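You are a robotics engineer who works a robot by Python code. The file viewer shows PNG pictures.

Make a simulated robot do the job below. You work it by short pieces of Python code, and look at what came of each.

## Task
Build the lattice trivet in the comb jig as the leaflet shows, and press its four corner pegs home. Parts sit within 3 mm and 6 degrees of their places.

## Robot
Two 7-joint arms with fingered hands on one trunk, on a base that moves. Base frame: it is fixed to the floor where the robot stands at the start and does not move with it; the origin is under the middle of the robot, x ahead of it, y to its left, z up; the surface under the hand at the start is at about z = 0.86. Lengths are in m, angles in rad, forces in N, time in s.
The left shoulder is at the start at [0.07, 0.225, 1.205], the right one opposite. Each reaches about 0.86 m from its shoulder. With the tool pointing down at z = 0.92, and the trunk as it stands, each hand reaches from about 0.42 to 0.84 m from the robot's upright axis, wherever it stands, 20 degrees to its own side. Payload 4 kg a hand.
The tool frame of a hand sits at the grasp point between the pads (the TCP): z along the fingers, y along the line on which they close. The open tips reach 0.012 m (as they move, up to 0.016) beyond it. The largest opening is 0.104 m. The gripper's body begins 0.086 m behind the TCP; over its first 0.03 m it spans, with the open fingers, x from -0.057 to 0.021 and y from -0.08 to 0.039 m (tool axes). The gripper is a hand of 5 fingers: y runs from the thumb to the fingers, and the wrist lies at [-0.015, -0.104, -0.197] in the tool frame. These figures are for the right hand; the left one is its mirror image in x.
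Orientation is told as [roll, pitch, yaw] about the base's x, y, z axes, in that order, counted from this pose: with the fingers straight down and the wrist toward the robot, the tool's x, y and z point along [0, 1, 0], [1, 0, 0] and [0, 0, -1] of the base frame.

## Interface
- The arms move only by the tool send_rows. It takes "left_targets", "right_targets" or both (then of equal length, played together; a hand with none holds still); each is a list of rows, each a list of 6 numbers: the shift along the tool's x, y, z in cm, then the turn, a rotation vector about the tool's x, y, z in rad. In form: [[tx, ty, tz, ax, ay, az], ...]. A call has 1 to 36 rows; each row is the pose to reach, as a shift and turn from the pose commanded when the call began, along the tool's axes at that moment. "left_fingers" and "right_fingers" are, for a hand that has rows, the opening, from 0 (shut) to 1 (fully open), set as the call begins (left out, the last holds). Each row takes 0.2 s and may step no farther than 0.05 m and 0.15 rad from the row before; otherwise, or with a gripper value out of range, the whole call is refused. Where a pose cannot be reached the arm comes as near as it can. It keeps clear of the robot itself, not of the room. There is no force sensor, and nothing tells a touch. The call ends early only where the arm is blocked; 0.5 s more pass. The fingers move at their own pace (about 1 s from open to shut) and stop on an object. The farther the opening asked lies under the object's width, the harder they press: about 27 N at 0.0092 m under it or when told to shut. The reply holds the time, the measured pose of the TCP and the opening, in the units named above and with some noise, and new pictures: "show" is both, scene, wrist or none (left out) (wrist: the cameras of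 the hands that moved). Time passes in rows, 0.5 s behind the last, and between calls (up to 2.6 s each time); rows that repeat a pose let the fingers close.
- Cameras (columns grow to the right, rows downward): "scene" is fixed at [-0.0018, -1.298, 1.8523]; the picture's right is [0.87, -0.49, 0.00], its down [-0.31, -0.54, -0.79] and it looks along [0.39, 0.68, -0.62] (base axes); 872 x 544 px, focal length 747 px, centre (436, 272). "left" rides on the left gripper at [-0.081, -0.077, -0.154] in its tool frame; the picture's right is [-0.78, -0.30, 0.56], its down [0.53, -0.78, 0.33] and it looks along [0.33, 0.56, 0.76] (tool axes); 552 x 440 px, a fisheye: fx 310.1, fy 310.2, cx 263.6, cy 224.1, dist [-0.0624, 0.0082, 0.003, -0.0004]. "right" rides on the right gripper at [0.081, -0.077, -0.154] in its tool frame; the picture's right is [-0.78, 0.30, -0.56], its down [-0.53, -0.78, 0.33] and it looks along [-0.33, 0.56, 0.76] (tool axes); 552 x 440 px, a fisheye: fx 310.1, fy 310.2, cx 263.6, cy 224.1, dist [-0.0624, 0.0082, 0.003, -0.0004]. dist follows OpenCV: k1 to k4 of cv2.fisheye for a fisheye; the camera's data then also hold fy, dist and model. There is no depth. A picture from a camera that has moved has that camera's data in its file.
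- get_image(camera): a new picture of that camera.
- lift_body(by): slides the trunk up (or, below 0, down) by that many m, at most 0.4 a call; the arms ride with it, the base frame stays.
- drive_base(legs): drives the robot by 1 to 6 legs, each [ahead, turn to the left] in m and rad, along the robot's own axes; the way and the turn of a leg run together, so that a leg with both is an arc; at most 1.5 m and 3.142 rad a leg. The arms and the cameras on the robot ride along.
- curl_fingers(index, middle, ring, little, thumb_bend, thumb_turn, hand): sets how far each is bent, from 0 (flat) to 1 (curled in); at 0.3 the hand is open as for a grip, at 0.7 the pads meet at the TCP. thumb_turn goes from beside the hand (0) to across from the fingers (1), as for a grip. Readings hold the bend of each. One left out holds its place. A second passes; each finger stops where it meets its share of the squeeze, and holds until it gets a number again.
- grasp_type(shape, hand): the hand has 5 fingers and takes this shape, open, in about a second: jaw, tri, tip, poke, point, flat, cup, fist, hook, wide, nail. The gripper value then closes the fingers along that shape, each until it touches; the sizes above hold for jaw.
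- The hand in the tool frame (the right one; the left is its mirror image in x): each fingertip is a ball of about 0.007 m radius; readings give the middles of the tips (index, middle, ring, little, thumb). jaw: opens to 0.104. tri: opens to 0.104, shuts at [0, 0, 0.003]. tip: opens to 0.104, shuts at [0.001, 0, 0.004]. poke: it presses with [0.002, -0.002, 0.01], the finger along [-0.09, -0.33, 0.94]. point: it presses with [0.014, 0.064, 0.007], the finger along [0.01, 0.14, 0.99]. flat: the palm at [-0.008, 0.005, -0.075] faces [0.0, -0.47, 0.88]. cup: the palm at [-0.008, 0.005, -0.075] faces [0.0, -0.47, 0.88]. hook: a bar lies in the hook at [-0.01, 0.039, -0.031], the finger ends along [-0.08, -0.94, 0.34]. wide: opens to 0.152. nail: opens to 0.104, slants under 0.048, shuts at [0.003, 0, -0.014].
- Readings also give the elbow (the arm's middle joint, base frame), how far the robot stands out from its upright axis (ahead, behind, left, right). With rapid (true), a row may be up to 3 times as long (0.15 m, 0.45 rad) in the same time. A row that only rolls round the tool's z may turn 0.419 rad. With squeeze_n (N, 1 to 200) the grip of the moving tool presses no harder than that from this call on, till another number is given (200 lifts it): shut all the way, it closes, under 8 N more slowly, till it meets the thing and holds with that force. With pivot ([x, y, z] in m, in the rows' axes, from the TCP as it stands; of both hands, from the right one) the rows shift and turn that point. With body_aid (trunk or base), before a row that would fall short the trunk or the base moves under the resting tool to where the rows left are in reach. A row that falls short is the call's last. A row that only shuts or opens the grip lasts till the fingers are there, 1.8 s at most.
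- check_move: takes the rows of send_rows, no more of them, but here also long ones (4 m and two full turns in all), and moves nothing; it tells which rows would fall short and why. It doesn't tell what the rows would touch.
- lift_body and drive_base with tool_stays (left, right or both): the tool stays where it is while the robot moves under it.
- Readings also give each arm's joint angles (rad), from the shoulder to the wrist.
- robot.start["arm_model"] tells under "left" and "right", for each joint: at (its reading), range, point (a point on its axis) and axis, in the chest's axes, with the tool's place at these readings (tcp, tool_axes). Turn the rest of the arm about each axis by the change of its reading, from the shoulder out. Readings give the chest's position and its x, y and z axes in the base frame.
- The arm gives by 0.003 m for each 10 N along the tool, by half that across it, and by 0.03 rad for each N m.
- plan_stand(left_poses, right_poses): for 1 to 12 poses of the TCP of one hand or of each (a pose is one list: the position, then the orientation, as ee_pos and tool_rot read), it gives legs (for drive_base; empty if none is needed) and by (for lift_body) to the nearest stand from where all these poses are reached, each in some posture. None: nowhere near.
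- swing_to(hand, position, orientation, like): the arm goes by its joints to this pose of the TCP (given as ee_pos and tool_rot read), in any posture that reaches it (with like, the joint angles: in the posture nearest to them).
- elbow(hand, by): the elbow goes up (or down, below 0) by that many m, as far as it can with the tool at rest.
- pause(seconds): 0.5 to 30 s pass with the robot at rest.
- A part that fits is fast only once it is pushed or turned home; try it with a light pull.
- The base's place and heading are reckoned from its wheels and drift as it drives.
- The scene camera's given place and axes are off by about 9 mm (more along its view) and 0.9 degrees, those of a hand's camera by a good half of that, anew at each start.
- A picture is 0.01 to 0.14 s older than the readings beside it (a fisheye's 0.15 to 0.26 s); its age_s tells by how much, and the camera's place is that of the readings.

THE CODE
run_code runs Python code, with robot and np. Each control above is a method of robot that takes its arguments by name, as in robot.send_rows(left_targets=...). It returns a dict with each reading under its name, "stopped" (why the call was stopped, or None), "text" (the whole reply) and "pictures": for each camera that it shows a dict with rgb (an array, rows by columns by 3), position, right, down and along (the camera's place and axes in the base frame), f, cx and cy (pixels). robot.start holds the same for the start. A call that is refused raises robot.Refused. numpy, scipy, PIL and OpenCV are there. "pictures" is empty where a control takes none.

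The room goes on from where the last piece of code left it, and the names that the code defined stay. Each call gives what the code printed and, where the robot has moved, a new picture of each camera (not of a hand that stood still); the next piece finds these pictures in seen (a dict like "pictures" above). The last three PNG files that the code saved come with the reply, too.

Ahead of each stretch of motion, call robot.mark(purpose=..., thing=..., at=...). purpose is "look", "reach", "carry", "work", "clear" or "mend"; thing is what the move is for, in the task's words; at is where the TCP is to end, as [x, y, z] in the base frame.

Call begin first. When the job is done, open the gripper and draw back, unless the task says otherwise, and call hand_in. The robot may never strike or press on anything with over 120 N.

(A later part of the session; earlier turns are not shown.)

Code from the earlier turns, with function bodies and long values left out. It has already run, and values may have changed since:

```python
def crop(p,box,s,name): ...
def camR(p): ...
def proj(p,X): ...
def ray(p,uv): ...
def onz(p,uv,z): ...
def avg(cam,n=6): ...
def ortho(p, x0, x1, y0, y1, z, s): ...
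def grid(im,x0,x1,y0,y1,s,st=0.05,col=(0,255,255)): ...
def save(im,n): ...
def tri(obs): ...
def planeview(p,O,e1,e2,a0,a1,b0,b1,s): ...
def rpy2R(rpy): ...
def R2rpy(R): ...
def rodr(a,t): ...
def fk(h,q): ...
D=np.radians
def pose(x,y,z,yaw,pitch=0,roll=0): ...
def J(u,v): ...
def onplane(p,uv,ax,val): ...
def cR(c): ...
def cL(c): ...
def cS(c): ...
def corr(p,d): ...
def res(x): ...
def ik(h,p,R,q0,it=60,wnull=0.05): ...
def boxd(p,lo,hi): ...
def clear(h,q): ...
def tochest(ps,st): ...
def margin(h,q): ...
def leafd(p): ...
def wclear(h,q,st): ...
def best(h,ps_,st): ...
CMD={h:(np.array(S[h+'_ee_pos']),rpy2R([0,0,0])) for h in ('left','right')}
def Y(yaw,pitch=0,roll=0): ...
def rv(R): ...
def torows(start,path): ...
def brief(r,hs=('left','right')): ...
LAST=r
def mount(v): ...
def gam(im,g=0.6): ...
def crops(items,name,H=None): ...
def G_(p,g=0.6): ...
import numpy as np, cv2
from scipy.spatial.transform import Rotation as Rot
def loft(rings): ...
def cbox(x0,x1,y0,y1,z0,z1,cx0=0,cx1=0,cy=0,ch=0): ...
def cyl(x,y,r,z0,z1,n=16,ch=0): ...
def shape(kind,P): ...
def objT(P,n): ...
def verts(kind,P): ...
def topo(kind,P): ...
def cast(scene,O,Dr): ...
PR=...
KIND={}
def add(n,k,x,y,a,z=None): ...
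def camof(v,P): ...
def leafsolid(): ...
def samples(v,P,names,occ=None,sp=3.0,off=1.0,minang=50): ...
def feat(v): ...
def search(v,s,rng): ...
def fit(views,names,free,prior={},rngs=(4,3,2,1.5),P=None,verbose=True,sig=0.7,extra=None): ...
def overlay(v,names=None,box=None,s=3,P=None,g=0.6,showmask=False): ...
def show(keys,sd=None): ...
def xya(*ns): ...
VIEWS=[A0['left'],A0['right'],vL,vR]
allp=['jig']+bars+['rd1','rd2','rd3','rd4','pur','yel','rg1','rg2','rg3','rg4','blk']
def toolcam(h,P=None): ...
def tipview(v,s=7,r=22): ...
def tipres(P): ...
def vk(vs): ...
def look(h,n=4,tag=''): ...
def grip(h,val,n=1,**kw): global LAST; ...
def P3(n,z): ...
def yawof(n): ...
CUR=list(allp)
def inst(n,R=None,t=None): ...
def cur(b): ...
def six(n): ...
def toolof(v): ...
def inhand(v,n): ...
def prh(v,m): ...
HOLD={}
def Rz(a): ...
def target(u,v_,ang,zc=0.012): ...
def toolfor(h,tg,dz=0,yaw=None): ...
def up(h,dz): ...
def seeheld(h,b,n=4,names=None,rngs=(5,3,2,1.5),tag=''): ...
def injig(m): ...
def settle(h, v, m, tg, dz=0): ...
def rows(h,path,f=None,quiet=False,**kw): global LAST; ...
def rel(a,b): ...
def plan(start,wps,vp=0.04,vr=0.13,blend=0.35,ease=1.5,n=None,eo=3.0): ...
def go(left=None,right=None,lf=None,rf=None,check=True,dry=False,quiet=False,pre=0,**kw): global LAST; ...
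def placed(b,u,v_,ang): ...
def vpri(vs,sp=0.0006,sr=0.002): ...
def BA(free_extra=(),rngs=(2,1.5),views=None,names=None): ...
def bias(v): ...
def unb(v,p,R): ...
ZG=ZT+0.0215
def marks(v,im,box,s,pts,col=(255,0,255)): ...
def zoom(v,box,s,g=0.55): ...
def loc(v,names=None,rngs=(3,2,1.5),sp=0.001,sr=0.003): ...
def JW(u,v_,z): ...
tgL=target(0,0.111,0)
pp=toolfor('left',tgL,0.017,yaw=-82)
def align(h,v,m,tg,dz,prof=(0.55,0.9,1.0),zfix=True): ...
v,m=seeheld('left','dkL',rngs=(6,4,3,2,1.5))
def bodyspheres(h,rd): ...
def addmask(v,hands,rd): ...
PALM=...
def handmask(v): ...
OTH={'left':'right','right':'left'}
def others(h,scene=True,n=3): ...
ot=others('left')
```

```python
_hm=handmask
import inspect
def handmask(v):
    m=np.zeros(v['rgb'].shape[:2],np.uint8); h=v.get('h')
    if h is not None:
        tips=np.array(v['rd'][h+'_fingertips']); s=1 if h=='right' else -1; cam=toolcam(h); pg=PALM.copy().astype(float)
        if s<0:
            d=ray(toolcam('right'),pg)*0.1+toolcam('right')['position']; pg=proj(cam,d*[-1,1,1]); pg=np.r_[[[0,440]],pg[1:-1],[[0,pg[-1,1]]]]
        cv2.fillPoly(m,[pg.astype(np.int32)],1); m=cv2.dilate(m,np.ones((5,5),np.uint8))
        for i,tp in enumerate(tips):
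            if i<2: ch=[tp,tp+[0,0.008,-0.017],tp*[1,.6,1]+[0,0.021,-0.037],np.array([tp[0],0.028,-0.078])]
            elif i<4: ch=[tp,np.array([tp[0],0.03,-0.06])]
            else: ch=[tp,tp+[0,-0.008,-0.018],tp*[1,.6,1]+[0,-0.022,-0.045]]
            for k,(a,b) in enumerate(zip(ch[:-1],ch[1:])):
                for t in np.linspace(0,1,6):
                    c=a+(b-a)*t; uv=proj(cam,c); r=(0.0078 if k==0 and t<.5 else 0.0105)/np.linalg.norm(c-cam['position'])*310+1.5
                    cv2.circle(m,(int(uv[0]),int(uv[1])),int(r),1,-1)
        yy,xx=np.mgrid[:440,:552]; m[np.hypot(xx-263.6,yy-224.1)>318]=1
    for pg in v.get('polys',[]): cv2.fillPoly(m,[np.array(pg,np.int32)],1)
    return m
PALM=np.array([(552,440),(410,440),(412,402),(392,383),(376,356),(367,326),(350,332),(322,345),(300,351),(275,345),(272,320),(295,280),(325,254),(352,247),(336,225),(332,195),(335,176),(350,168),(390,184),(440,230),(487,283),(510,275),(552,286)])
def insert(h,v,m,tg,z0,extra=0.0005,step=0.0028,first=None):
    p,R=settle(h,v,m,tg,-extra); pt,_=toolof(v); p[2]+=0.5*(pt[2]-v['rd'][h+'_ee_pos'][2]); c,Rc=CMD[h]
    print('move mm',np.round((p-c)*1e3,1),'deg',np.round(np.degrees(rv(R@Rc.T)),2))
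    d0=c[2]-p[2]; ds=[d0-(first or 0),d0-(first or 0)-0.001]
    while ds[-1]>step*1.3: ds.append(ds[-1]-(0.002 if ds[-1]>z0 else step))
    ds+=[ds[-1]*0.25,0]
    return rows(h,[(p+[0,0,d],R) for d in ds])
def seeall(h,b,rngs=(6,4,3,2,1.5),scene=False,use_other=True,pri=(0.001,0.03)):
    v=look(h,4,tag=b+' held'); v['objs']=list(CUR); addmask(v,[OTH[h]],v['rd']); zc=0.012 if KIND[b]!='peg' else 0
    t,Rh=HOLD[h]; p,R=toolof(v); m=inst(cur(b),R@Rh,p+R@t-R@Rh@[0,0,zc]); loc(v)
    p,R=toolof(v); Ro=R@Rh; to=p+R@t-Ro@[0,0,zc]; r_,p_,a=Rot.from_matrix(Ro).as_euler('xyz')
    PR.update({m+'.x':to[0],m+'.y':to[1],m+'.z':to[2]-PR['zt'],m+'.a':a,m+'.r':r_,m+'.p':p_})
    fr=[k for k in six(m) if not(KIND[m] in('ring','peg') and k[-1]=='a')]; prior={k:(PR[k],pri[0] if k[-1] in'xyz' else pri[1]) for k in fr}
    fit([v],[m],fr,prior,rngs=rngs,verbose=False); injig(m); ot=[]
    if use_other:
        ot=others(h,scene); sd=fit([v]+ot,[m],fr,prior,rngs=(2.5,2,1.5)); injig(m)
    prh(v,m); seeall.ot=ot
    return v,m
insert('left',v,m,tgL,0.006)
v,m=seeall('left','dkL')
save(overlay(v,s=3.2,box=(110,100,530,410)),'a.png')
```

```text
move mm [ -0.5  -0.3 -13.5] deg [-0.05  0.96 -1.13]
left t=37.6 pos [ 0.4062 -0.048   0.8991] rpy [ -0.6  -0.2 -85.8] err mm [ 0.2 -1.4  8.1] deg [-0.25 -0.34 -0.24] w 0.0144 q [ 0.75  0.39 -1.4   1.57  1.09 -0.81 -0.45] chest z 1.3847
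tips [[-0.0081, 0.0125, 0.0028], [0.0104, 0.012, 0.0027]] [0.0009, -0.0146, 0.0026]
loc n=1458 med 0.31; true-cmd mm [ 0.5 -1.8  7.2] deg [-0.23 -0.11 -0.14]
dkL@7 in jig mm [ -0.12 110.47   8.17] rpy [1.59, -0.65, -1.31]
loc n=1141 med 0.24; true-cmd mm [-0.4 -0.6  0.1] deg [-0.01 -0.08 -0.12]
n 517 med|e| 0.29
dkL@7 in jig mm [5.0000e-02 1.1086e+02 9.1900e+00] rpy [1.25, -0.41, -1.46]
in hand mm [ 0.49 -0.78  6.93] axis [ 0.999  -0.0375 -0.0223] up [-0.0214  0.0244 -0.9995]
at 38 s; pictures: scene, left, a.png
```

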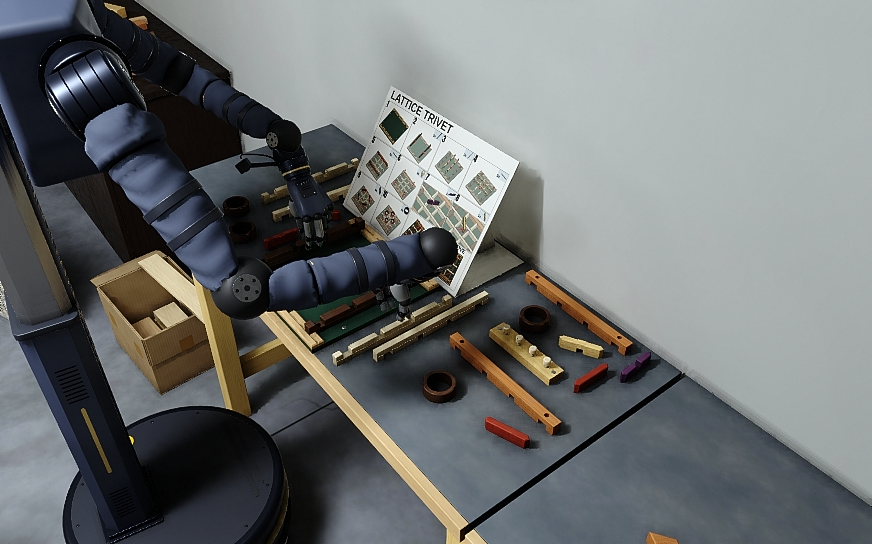

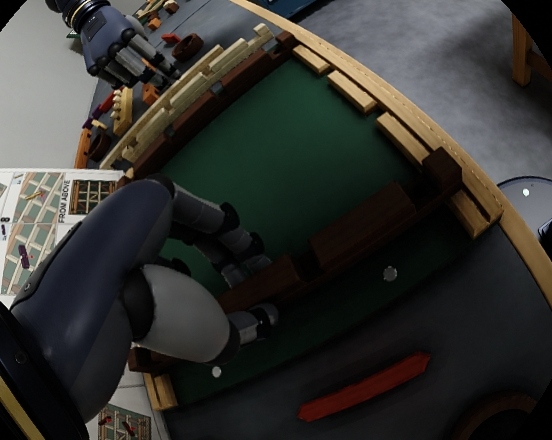

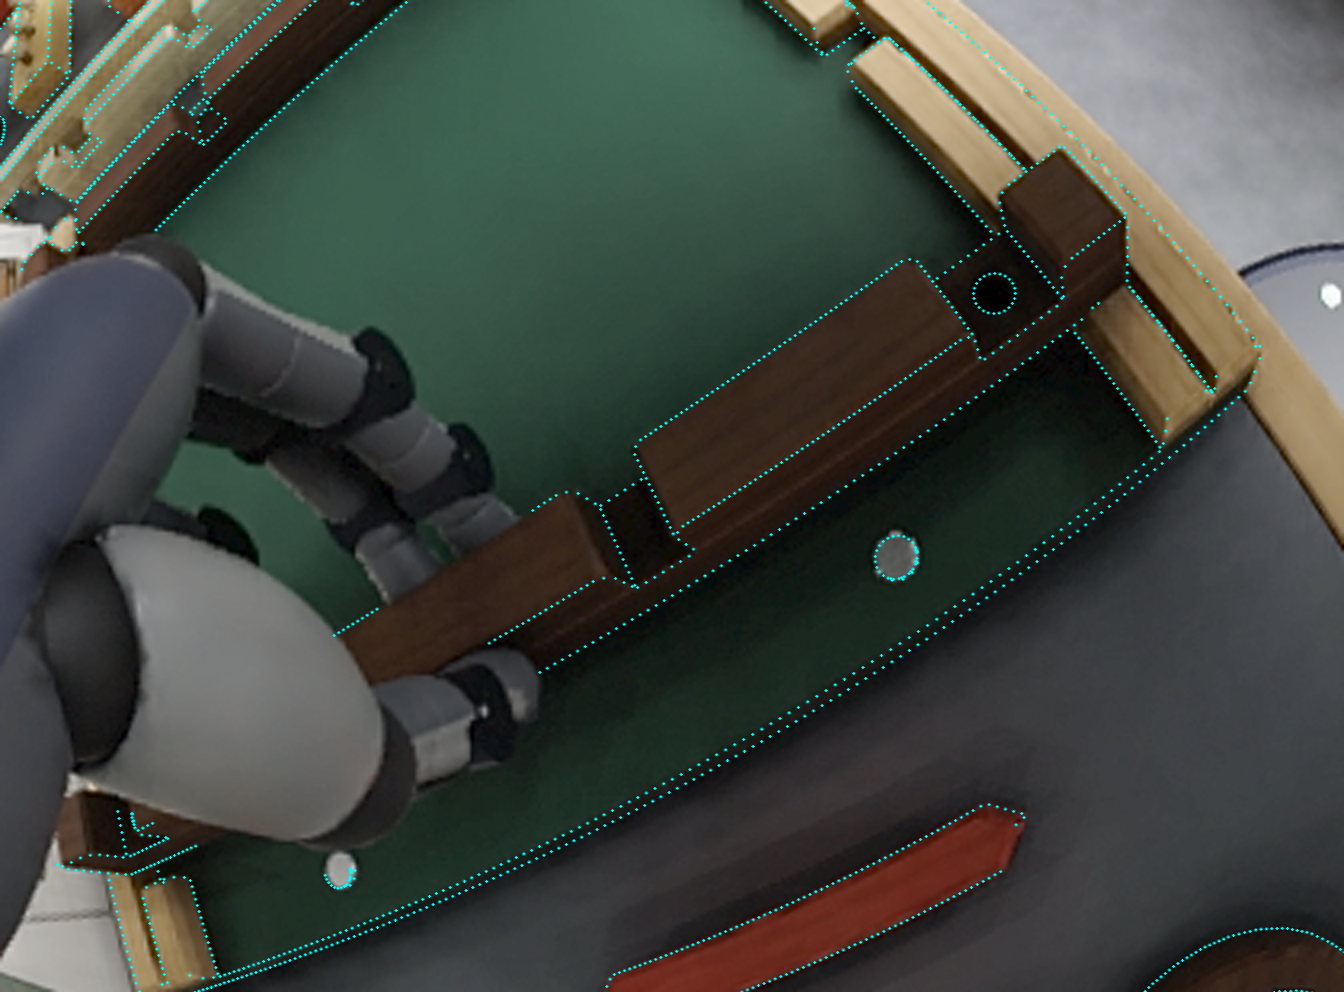

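```python
c,R=CMD['left']; HOLD['left']=inhand(v,m)
robot.mark(purpose='mend',thing='left dark bar',at=list(c+[0,0,0.0135]))
R2=Rz(D(0.9))@R
rows('left',[(c+[0,0,0.007],R),(c+[0,0,0.012],R),(c+[0,0,0.0135],R2)])
v,m=seeall('left','dkL'); HOLD['left']=inhand(v,m)
r=robot.pause(seconds=0.6); LAST=r; brief(r,['left']); print(r['left_fingertips'])
v1=v; v,m=seeall('left','dkL')
d=np.abs(v1['rgb'].astype(int)-v['rgb']).sum(2); save(cv2.resize(np.clip(d*3,0,255).astype(np.uint8),None,fx=2,fy=2),'a.png')
```

```text
left t=38.5 pos [ 0.4063 -0.0466  0.9047] rpy [ -0.9   0.2 -84.7] err mm [0.3 0.  0.2] deg [ 0.14 -0.08 -0.05] w 0.013 q [ 0.75  0.4  -1.39  1.6   1.07 -0.83 -0.4 ] chest z 1.384
tips [[-0.0081, 0.0136, 0.0038], [0.009, 0.0129, 0.0045]] [0.0015, -0.0143, 0.0034]
loc n=1445 med 0.30; true-cmd mm [ 0.9 -0.8 -2.8] deg [ 0.1   0.15 -0.83]
dkL@8 in jig mm [  0.63 111.66  11.27] rpy [2.46, 0.32, -2.81]
loc n=1153 med 0.24; true-cmd mm [ 0.6 -1.1 -0.5] deg [ 0.03  0.02 -0.15]
n 511 med|e| 0.29
dkL@8 in jig mm [  0.6  111.91  11.88] rpy [2.13, 0.69, -2.95]
in hand mm [ 0.71 -0.61  7.75] axis [ 0.9999 -0.0079 -0.007 ] up [-0.0067  0.0333 -0.9994]
left t=39.1 pos [ 0.4064 -0.0465  0.9044] rpy [ -0.9   0.3 -84.7] err mm [ 0.4  0.1 -0.1] deg [ 0.25 -0.07 -0.05] w 0.0135 q [ 0.75  0.4  -1.39  1.6   1.07 -0.83 -0.41] chest z 1.384
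[[-0.0081, 0.0136, 0.0038], [0.009, 0.0129, 0.0045], [0.0253, -0.0038, -0.0644], [0.0367, -0.0055, -0.0711], [0.0015, -0.0143, 0.0034]]
loc n=1445 med 0.30; true-cmd mm [ 0.4 -0.1 -1.4] deg [ 0.12  0.22 -0.04]
dkL@9 in jig mm [  0.35 112.23  12.64] rpy [1.93, -0.04, -3.29]
loc n=1146 med 0.24; true-cmd mm [ 0.6 -1.2 -0.4] deg [ 0.02 -0.   -0.14]
n 505 med|e| 0.23
dkL@9 in jig mm [  0.41 112.44  13.28] rpy [1.72, -0.01, -3.31]
in hand mm [ 0.8  -0.52  7.68] axis [ 0.9997  0.0121 -0.0205] up [-0.0208  0.0257 -0.9995]
at 39 s; pictures: scene, left, a.png
```

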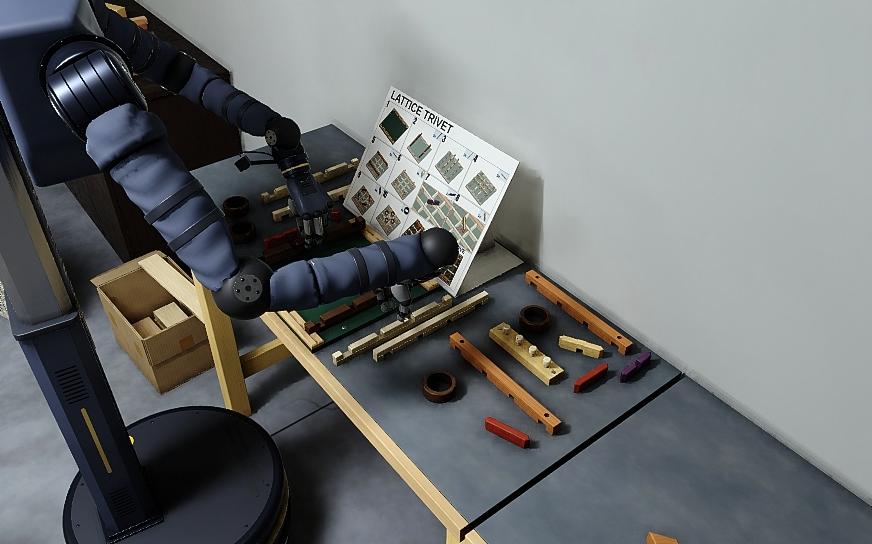

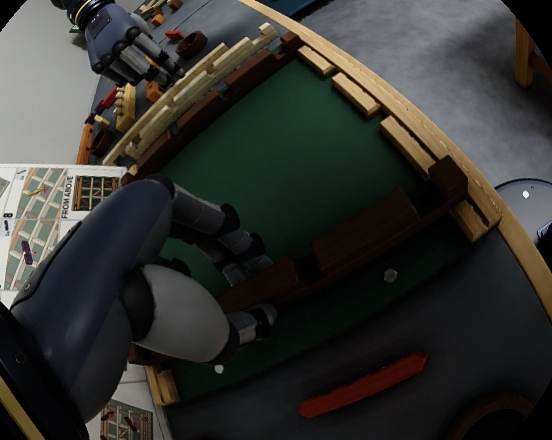

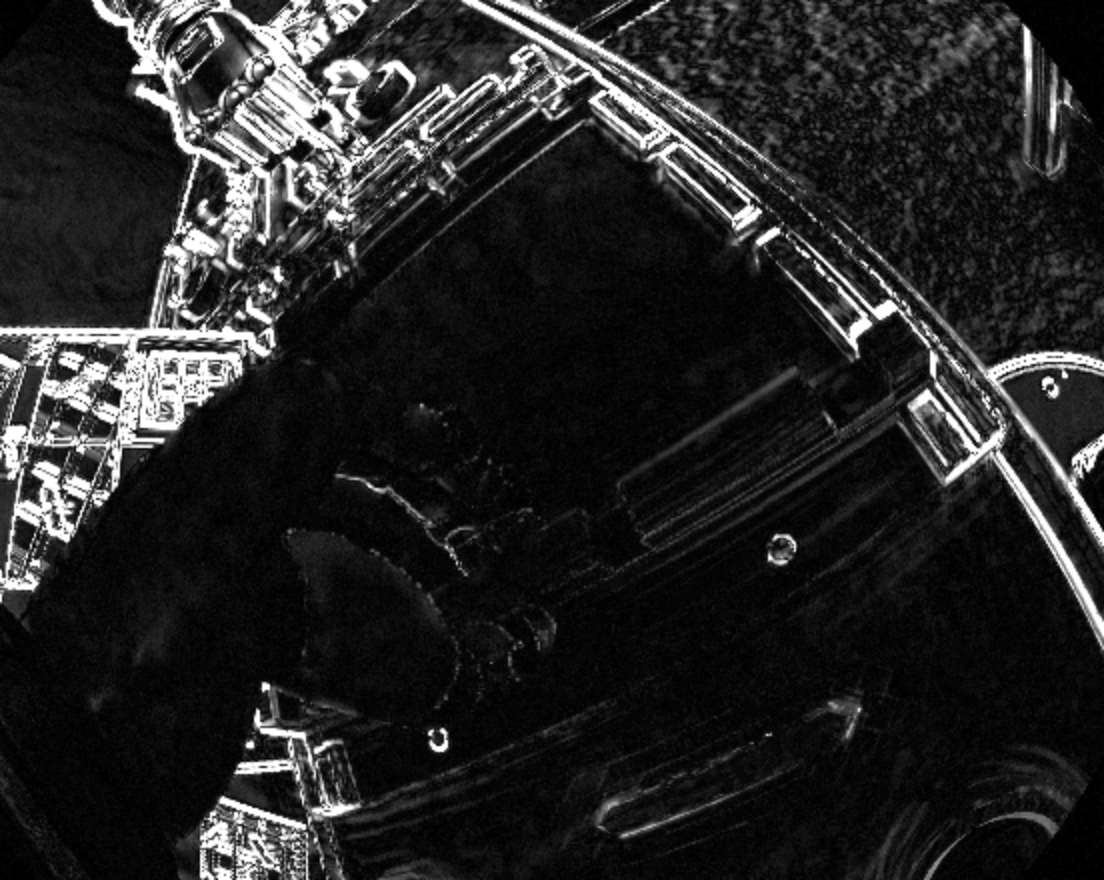

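```python
p,R=settle('left',v,m,tgL,0.0145); c,Rc=CMD['left']; print(np.round((p-c)*1e3,1),np.degrees(rv(R@Rc.T)))
R=Rot.from_rotvec(0.8*rv(R@Rc.T)).as_matrix()@Rc
rows('left',[(c+(p-c)*a,Rot.from_rotvec(a*rv(R@Rc.T)).as_matrix()@Rc) for a in (0.4,0.8,0.95,0.99,1.0)],f=0.105,squeeze_n=200)
print(LAST['left_bend'])
v,m=seeall('left','dkL'); HOLD['left']=inhand(v,m)
```

```text
[-0.2 -0.9  1.2] [-1.7102125  -0.17515644  3.30782229]
left t=40.2 pos [ 0.4063 -0.0456  0.9049] rpy [ -0.9  -1.2 -82. ] err mm [ 0.5  1.9 -0.8] deg [ 0.09 -0.1  -0.  ] w 0.0132 q [ 0.72  0.41 -1.37  1.62  1.03 -0.8  -0.35] chest z 1.384
tips [[-0.0092, 0.0139, 0.0045], [0.009, 0.0129, 0.0045]] [0.0008, -0.016, 0.0033]
[0.65, 0.66, 1.0, 1.0, 0.65, 1.0]
loc n=1447 med 0.30; true-cmd mm [ 0.3  0.4 -0.8] deg [ 0.    0.1  -0.29]
dkL@10 in jig mm [ -0.46 111.47  14.21] rpy [-1.17, 0.41, -0.09]
loc n=1148 med 0.23; true-cmd mm [ 0.6 -1.  -0.5] deg [ 0.04  0.02 -0.13]
n 513 med|e| 0.22
dkL@10 in jig mm [ -0.47 111.62  14.45] rpy [-0.69, -0.52, 0.31]
in hand mm [ 0.24 -0.76  8.36] axis [ 0.9996 -0.0088 -0.028 ] up [-0.0279  0.0101 -0.9996]
at 40 s; pictures: scene
```

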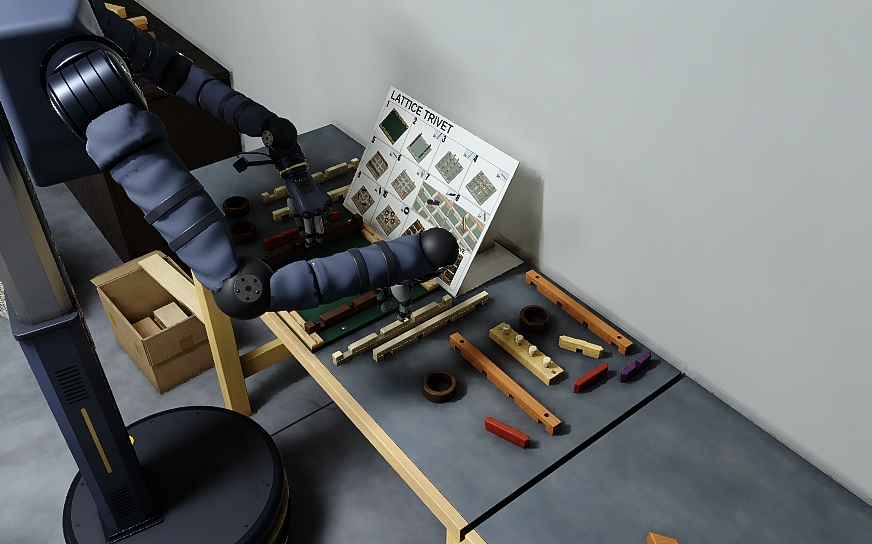

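```python
def insert(h,v,m,tg,zmid,extra=0.0006,gain=1.0,tol=0.0016):
    # lower the held part to zmid above its seat; if the hand follows freely, go on to the seat
    p,R=settle(h,v,m,tg,-extra); pt,_=toolof(v); p[2]+=0.5*(pt[2]-v['rd'][h+'_ee_pos'][2]); c,Rc=CMD[h]
    R=Rot.from_rotvec(gain*rv(R@Rc.T)).as_matrix()@Rc
    print('move mm',np.round((p-c)*1e3,1),'deg',np.round(np.degrees(rv(R@Rc.T)),2))
    d0=c[2]-p[2]; d1=zmid+extra; n=max(2,int(np.ceil((d0-d1)/0.0028)))
    e0=0.5*(pt[2]+v['rd'][h+'_ee_pos'][2])-c[2]
    r=rows(h,[(p+[0,0,d],R) for d in np.r_[d0-0.0005,np.linspace(d0,d1,n+1)[1:]]])
    e=r[h+'_ee_pos'][2]-CMD[h][0][2]-e0; print('lag mm %.1f'%(e*1e3)); insert.goal=(p,R)
    if e>tol: return False
    rows(h,[(p+[0,0,d],R) for d in (d1*0.45,d1*0.08,0)]); return True
robot.mark(purpose='carry',thing='left dark bar',at=list(toolfor('left',tgL,0)[0]))
ok=insert('left',v,m,tgL,0.0045,gain=0.7); print(ok)
v,m=seeall('left','dkL')
```

```text
move mm [  0.8  -0.8 -15.1] deg [ 0.42  0.43 -0.21]
left t=41.7 pos [ 0.4071 -0.0486  0.8953] rpy [ -1.3  -0.9 -82.4] err mm [ 0.6 -0.3 -0.4] deg [-0.11 -0.09 -0.2 ] w 0.0144 q [ 0.72  0.4  -1.38  1.58  1.05 -0.79 -0.39] chest z 1.3841
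tips [[-0.0092, 0.0139, 0.0045], [0.0079, 0.0126, 0.003]] [-0.0003, -0.0151, 0.0024]
lag mm 0.4
left t=42.8 pos [ 0.4075 -0.0492  0.8952] rpy [ -1.2  -1.1 -82.4] err mm [ 1.  -0.9  4.6] deg [-0.27 -0.17 -0.2 ] w 0.0151 q [ 0.72  0.39 -1.38  1.57  1.06 -0.79 -0.4 ] chest z 1.3848
tips [[-0.0076, 0.013, 0.0044], [0.0079, 0.0126, 0.003]] [-0.0003, -0.0151, 0.0024]
True
loc n=1384 med 0.31; true-cmd mm [ 0.4 -1.3  2.7] deg [-0.31  0.09 -0.28]
dkL@11 in jig mm [ -0.86 108.71   3.69] rpy [-0.77, 1.64, 0.8]
loc n=1152 med 0.24; true-cmd mm [ 0.1 -0.9 -0.2] deg [-0.    0.01 -0.12]
n 504 med|e| 0.25
dkL@11 in jig mm [ -0.63 109.16   4.71] rpy [-1.0, 1.65, 0.77]
in hand mm [ 0.07 -0.79  6.55] axis [ 0.9998 -0.0211  0.0028] up [ 2.8e-03  9.0e-04 -1.0e+00]
at 43 s; pictures: scene, left
```

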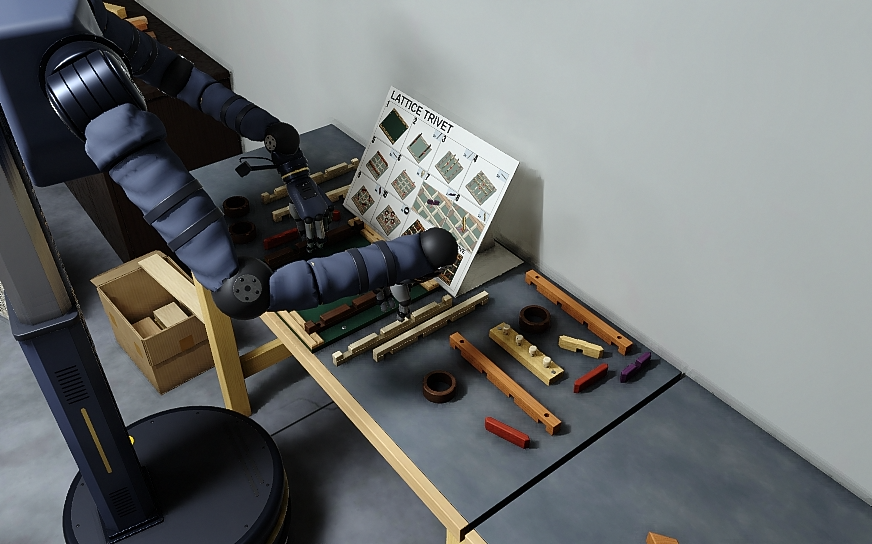

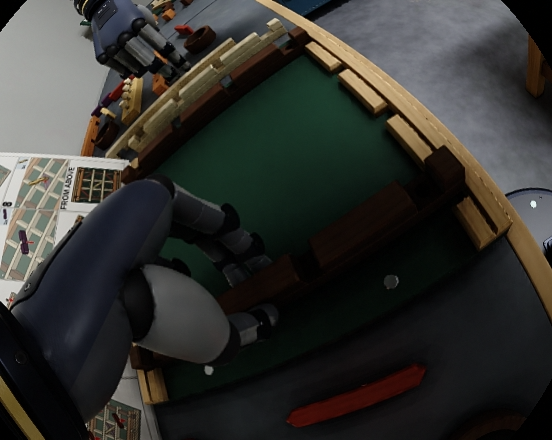

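```python
VJ=objT(PR,'jig')[0][:,1]; UJ=objT(PR,'jig')[0][:,0]
c,R=CMD['left']; HOLD['left']=inhand(v,m)
robot.mark(purpose='work',thing='left dark bar',at=list(c+VJ*0.002))
rows('left',[(c+VJ*a+[0,0,b],R) for a,b in[(0.001,0.003),(0.0025,0.004),(0.0033,0.0035),(0.003,0.0015),(0.0023,0.0),(0.0022,-0.0002)]])
v,m=seeall('left','dkL',pri=(0.002,0.05))
save(overlay(v,s=3.2,box=(110,100,530,410)),'a.png')
```

```text
left t=44.3 pos [ 0.406  -0.0475  0.8911] rpy [ -1.4  -0.9 -82.4] err mm [-0.2 -1.4  0.7] deg [-0.13  0.02 -0.26] w 0.0147 q [ 0.71  0.4  -1.38  1.57  1.06 -0.78 -0.4 ] chest z 1.3857
tips [[-0.0074, 0.0144, 0.0043], [0.0087, 0.0139, 0.004]] [-0.0003, -0.0141, 0.0028]
loc n=1398 med 0.29; true-cmd mm [ 0.2 -0.7 -0.9] deg [-0.1   0.14 -0.36]
dkL@12 in jig mm [ -0.38 110.46  -0.8 ] rpy [-1.84, -0.5, 0.29]
loc n=1169 med 0.24; true-cmd mm [ 0.7 -1.3 -0.6] deg [ 0.03  0.04 -0.14]
n 430 med|e| 0.22
dkL@12 in jig mm [ -0.19 111.19   0.23] rpy [-1.05, -0.2, 0.07]
in hand mm [ 0.23 -0.04  7.29] axis [ 0.9995 -0.0096 -0.0296] up [-0.0297 -0.0029 -0.9996]
at 44 s; pictures: scene, left, a.png
```

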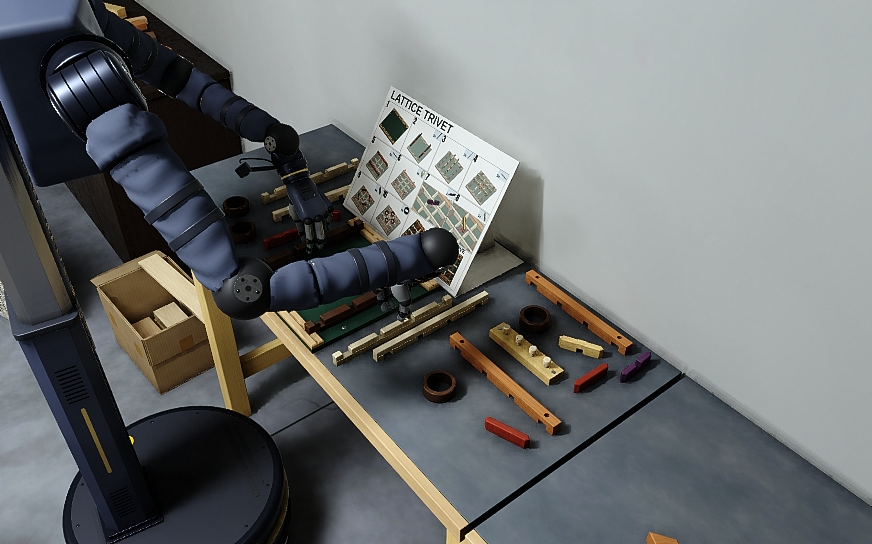

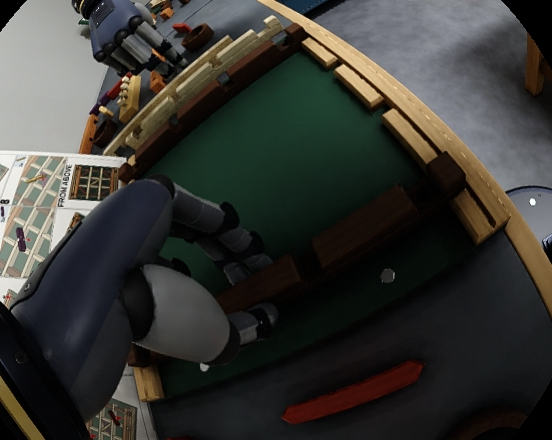

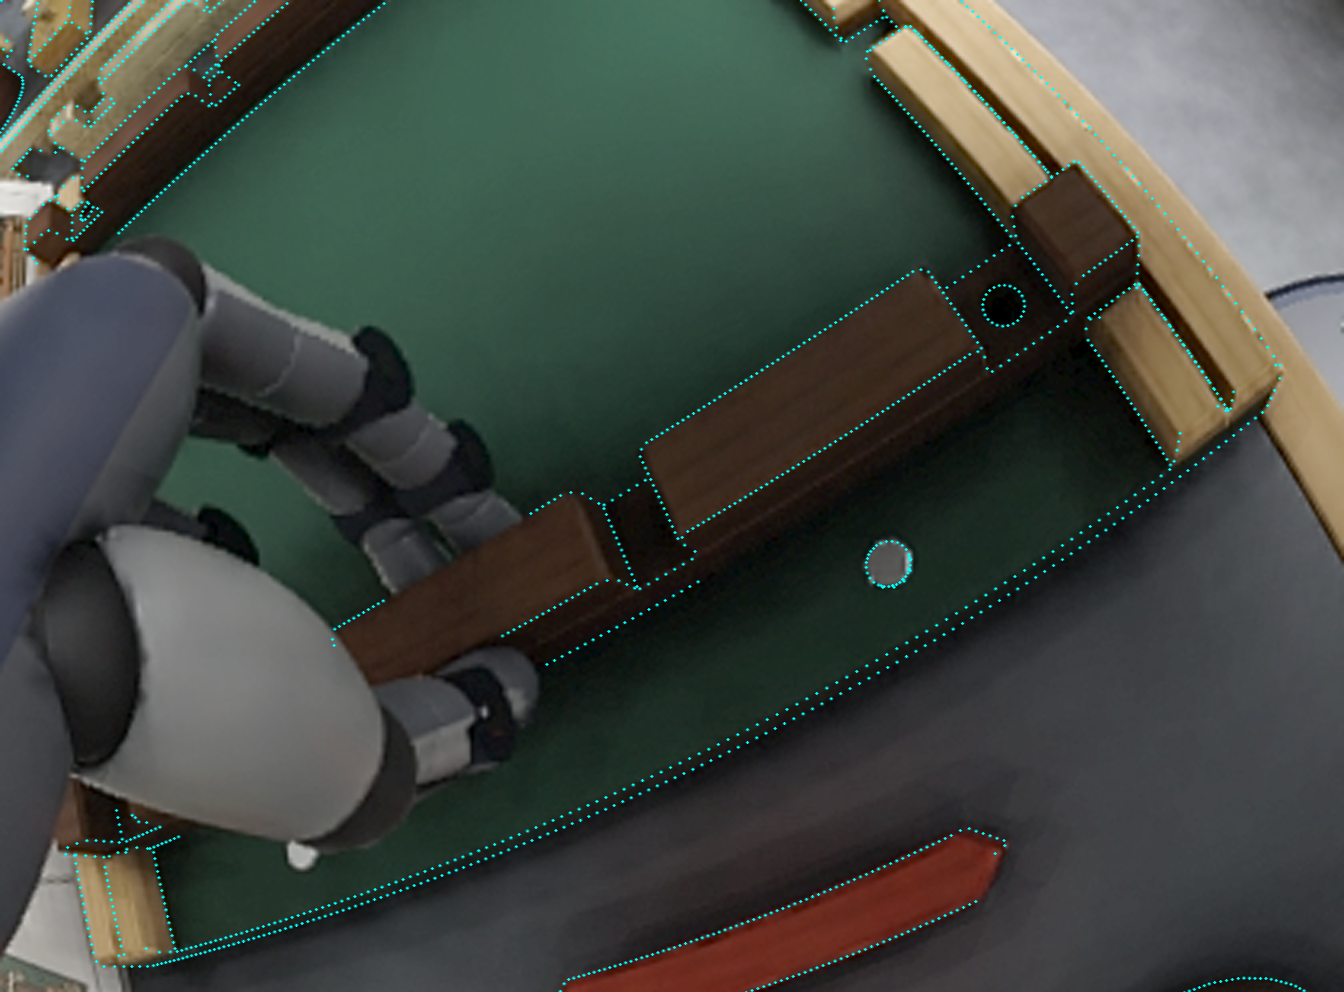

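```python
placed('dkL',0,0.111,0)
vr_=seeall.ot[0]; R=Y(yawof('luR')+90); pR,RR=unb(vr_,P3('luR',ZG)+R[:,1]*0.0008,R)
pL=P3('luL',0.99)
robot.mark(purpose='reach',thing='right light bar, notches up',at=list(pR))
go(left=[up('left',0.05)+(0.02,),(pL,Y(yawof('luL')-90))],right=[(pR+[0,0,0.022],RR),(pR,RR,0.01)],lf=0.25,rf=0.19,pre=1,vp=0.04)
v=look('right',tag='R astride luR'); loc(v); m=inst('luR'); fit([v],[m],xya(m),rngs=(3,2,1.5)); prh(v,m)
```

```text
left t=48.2 pos [0.5257 0.2183 0.9897] rpy [  0.   -0.1 -81. ] err mm [ 1.5 -0.3 -0.3] deg [-0.11 -0.02  0.19] w 0.0259 q [ 0.86  0.86 -1.11  1.46  1.71 -1.05 -1.08] chest z 1.3861
right t=48.2 pos [ 0.4532 -0.3526  0.8806] rpy [ 0.2  0.1 98.2] err mm [ 0.  -1.4 -0.1] deg [-0.11  0.19 -0.22] w 0.0176 q [ 0.34  0.59 -0.17  1.13  1.23 -1.63 -1.85] chest z 1.3861
  tips [[-0.009, 0.0197, 0.0038], [0.0089, 0.0199, 0.0046]] [0.0, -0.0206, 0.0035]
  tips [[0.0081, 0.0167, 0.0039], [-0.0075, 0.0165, 0.0035]] [0.0001, -0.0184, 0.0034]
loc n=1163 med 0.26; true-cmd mm [ 0.7 -1.6 -0. ] deg [ 0.03  0.06 -0.27]
Traceback (most recent call last):
  File "code46", line 7, in <module>
    v=look('right',tag='R astride luR'); loc(v); m=inst('luR'); fit([v],[m],xya(m),rngs=(3,2,1.5)); prh(v,m)
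                                                                ~~~^^^^^^^^^^^^^^^^^^^^^^^^^^^^^^^
ValueError: need at least one array to concatenate
at 48 s; pictures: scene, right, left
```

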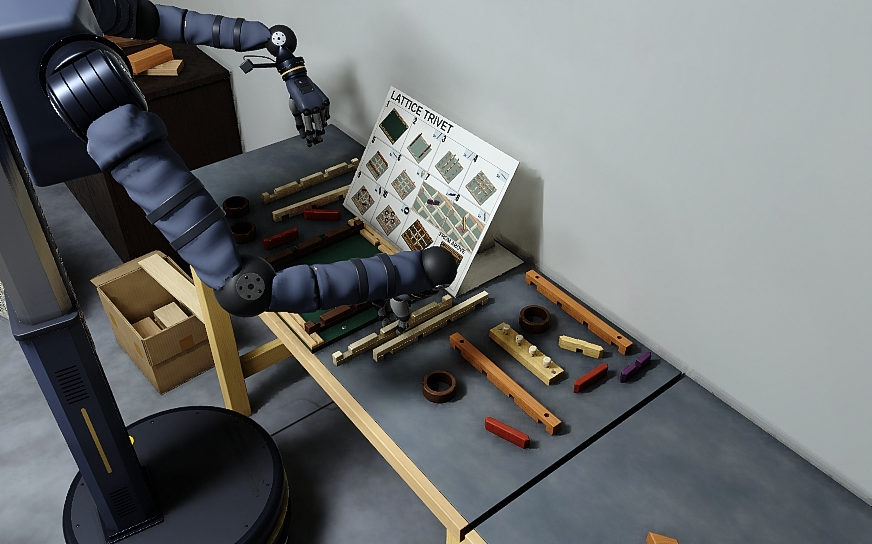

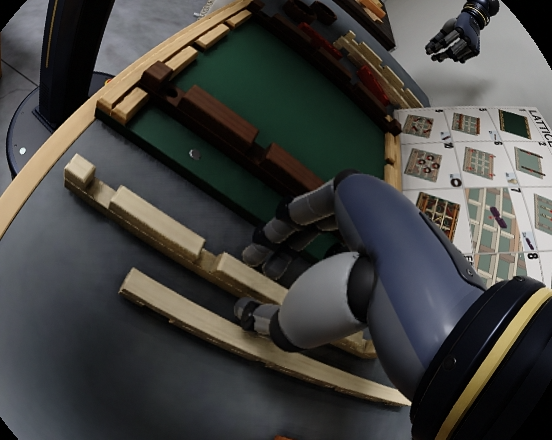

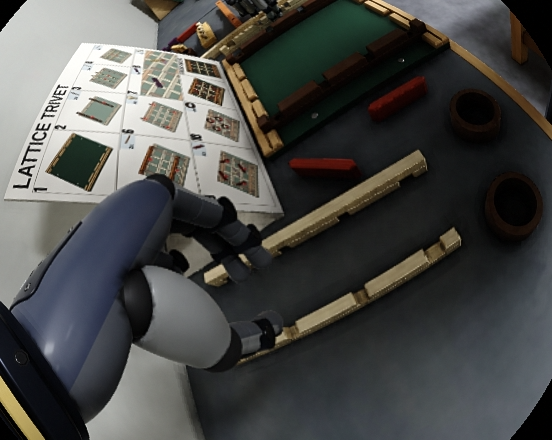

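```python
v['objs']=list(CUR); fit([v],[m],xya(m),rngs=(3,2,1.5)); prh(v,m); HOLD['right']=inhand(v,m)
r=grip('right',0.048,squeeze_n=200)
t,Rh=HOLD['right']; t=t.copy(); t[1]=-0.0008; HOLD['right']=(t,Rh)
tg=target(0,-0.036,0); pp=toolfor('right',tg,0.0165,yaw=98); pp=unb(v,*pp)
robot.mark(purpose='carry',thing='right light bar, notches up',at=list(toolfor('right',tg,0,yaw=98)[0]))
go(right=[up('right',0.058)+(0.025,),(pp[0]+[0,0,0.035],pp[1]),pp+(0.014,)],vp=0.035,blend=0.35)
v,m=seeall('right','luR')
```

```text
n 284 med|e| 0.25
in hand mm [-0.22 -0.54 10.02] axis [-1.0e+00  2.5e-03 -4.0e-04] up [ 4.e-04  0.e+00 -1.e+00]
right t=49.3 pos [ 0.4534 -0.3524  0.8804] rpy [ 0.2  0.1 98.2] err mm [ 0.2 -1.2 -0.3] deg [-0.05  0.2  -0.22] w 0.007 q [ 0.34  0.59 -0.17  1.13  1.23 -1.63 -1.85] chest z 1.3861
tips [[0.0092, 0.0105, 0.0038], [-0.0093, 0.0108, 0.0044]] [-0.0007, -0.0114, 0.0032] bend [0.66, 0.67, 0.98, 0.99, 0.67, 1.0]
right t=52.4 pos [ 0.4261 -0.1913  0.9096] rpy [ 0.2  0.1 98.3] err mm [ 0.1 -0.8  1. ] deg [-0.11  0.19  0.2 ] w 0.0075 q [ 0.22  0.44 -0.27  1.57  1.11 -1.59 -1.43] chest z 1.3859
  tips [[0.0088, 0.0099, 0.0034], [-0.0093, 0.0108, 0.0044]] [0.0006, -0.0114, 0.0023]
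loc n=905 med 0.23; true-cmd mm [ 1.4 -0.7 -0.3] deg [0.11 0.17 0.06]
luR@2 in jig mm [  0.08 -35.07  17.02] rpy [-0.26, 1.51, 1.15]
loc n=1083 med 0.22; true-cmd mm [ 0.2 -0.2 -1.1] deg [-0.03  0.1   0.08]
n 362 med|e| 0.16
luR@2 in jig mm [  0.17 -35.15  17.21] rpy [-0.18, 1.75, 1.25]
in hand mm [-0.04 -0.69  9.06] axis [-0.9994  0.0185  0.0284] up [-0.0283  0.0054 -0.9996]
at 52 s; pictures: scene, right
```

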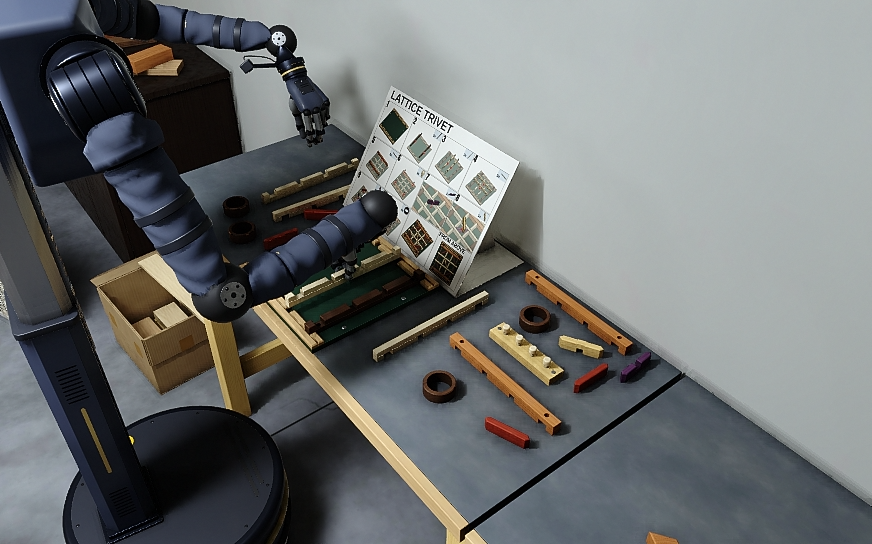

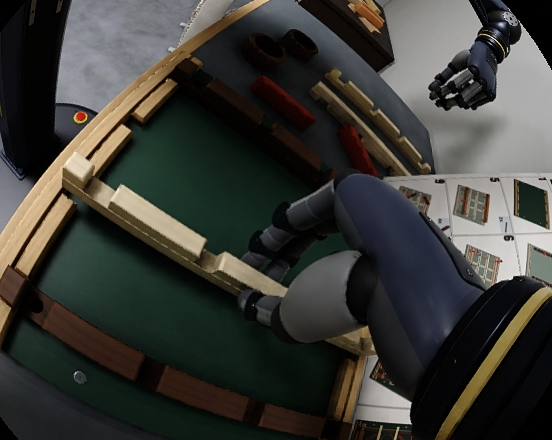

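```python
ot=others('right',True)
sd=fit([v]+ot,[m],six(m),rngs=(2.5,2,1.5)); injig(m)
a=overlay(v,[m,'jig'],s=3,box=(40,130,400,400)); b=overlay(ot[0],[m],s=6,box=(210,0,370,100)); c_=overlay(ot[1],[m],s=7,box=(270,225,410,320))
save(a,'a.png'); save(np.concatenate([b,c_[:,:960]],0),'b.png')
```

```text
loc n=1083 med 0.23; true-cmd mm [ 0.3 -0.2 -1.1] deg [-0.03  0.11  0.08]
n 455 med|e| 0.17
luR@2 in jig mm [  0.16 -35.16  17.32] rpy [-0.14, 1.75, 1.27]
at 52 s; pictures: a.png, b.png
```

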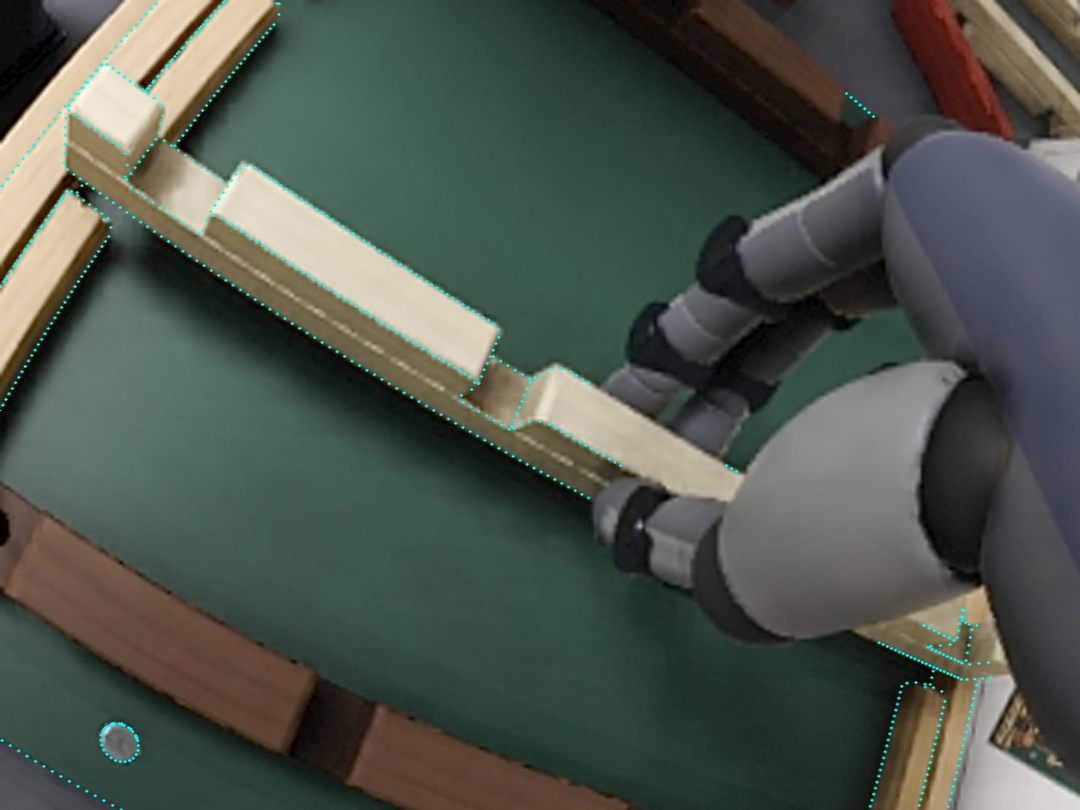

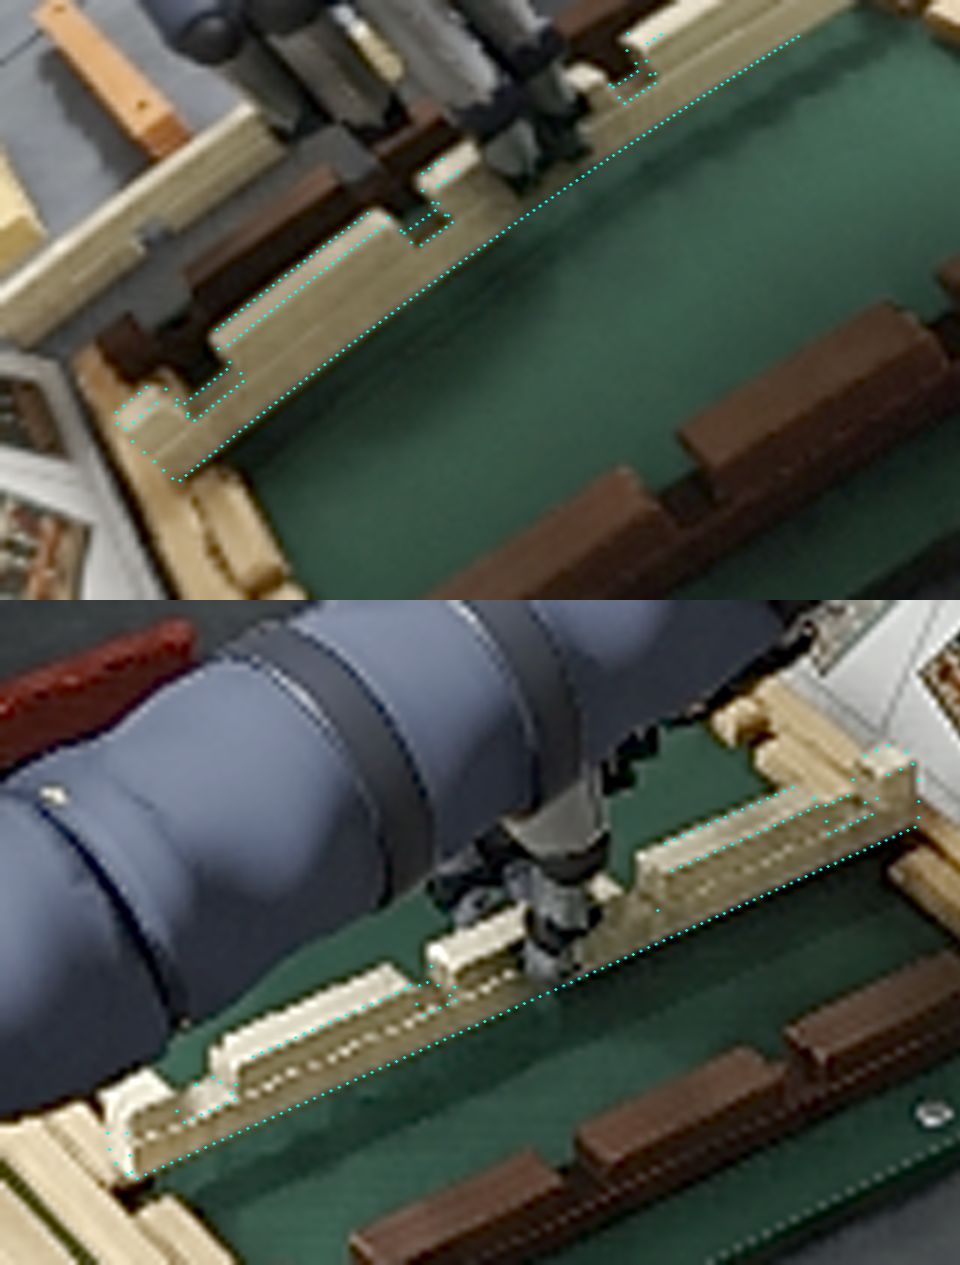

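```python
def insert(h,v,m,tg,ztouch=0.011,extra=0.0002,gain=1.0,zend=0.0,off=(0,0,0)):
    p,R=settle(h,v,m,tg,zend-extra); pt,_=toolof(v); p[2]+=0.5*(pt[2]-v['rd'][h+'_ee_pos'][2]); c,Rc=CMD[h]; p=p+off
    w=gain*rv(R@Rc.T); R=Rot.from_rotvec(w).as_matrix()@Rc
    print('move mm',np.round((p-c)*1e3,1),'deg',np.round(np.degrees(w),2))
    d0=c[2]-p[2]; zt_=ztouch-zend; path=[]
    for a in(0.6,1.0):
        q=c+(p-c)*a; q[2]=p[2]+d0-max(d0-zt_-0.002,0)*a*a; path.append((q,Rot.from_rotvec(w*a).as_matrix()@Rc))
    d=path[-1][0][2]-p[2]
    while d>0.0035: d-=0.0022 if d>zt_-0.005 else 0.003; path.append((p+[0,0,d],R))
    path+=[(p+[0,0,d*0.2],R),(p,R)]
    return rows(h,path)
def ends(m):
    Rj,tj=objT(PR,'jig'); Ro,to=objT(PR,m); L=0.13 if KIND[m] in('dark','lup','ldn','orange') else 0.036
    print('ends (u,v,z) mm',[np.round(Rj.T@(to+Ro[:,0]*s*L-tj)*1e3,1).tolist() for s in(-1,1)])
insert('right',v,m,tg)
v,m=seeall('right','luR',pri=(0.002,0.05)); ends(m)
```

```text
move mm [ -0.7  -1.  -18.1] deg [ 0.4  -1.71 -1.27]
right t=54.5 pos [ 0.4251 -0.1928  0.892 ] rpy [-1.7 -0.2 97. ] err mm [-0.3 -1.3  1.5] deg [0.01 0.12 0.21] w 0.0074 q [ 0.18  0.43 -0.26  1.55  1.1  -1.52 -1.47] chest z 1.386
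tips [[0.0083, 0.0102, 0.0035], [-0.0093, 0.0108, 0.0044]] [0.0006, -0.0114, 0.0023]
loc n=907 med 0.23; true-cmd mm [ 0.7 -0.8  0.8] deg [0.18 0.13 0.05]
luR@3 in jig mm [ -0.38 -35.71   0.12] rpy [0.72, -0.42, -0.31]
loc n=1085 med 0.22; true-cmd mm [ 0.  -0.3 -0.9] deg [-0.02  0.08  0.08]
n 366 med|e| 0.20
luR@3 in jig mm [ -0.54 -36.04   0.64] rpy [0.48, -0.18, -0.17]
in hand mm [-0.1  -0.86  8.53] axis [-0.9995  0.0162  0.0262] up [-0.0263 -0.0025 -0.9997]
ends (u,v,z) mm [[-130.5, -35.7, 0.2], [129.5, -36.4, 1.0]]
at 55 s; pictures: scene, right
```

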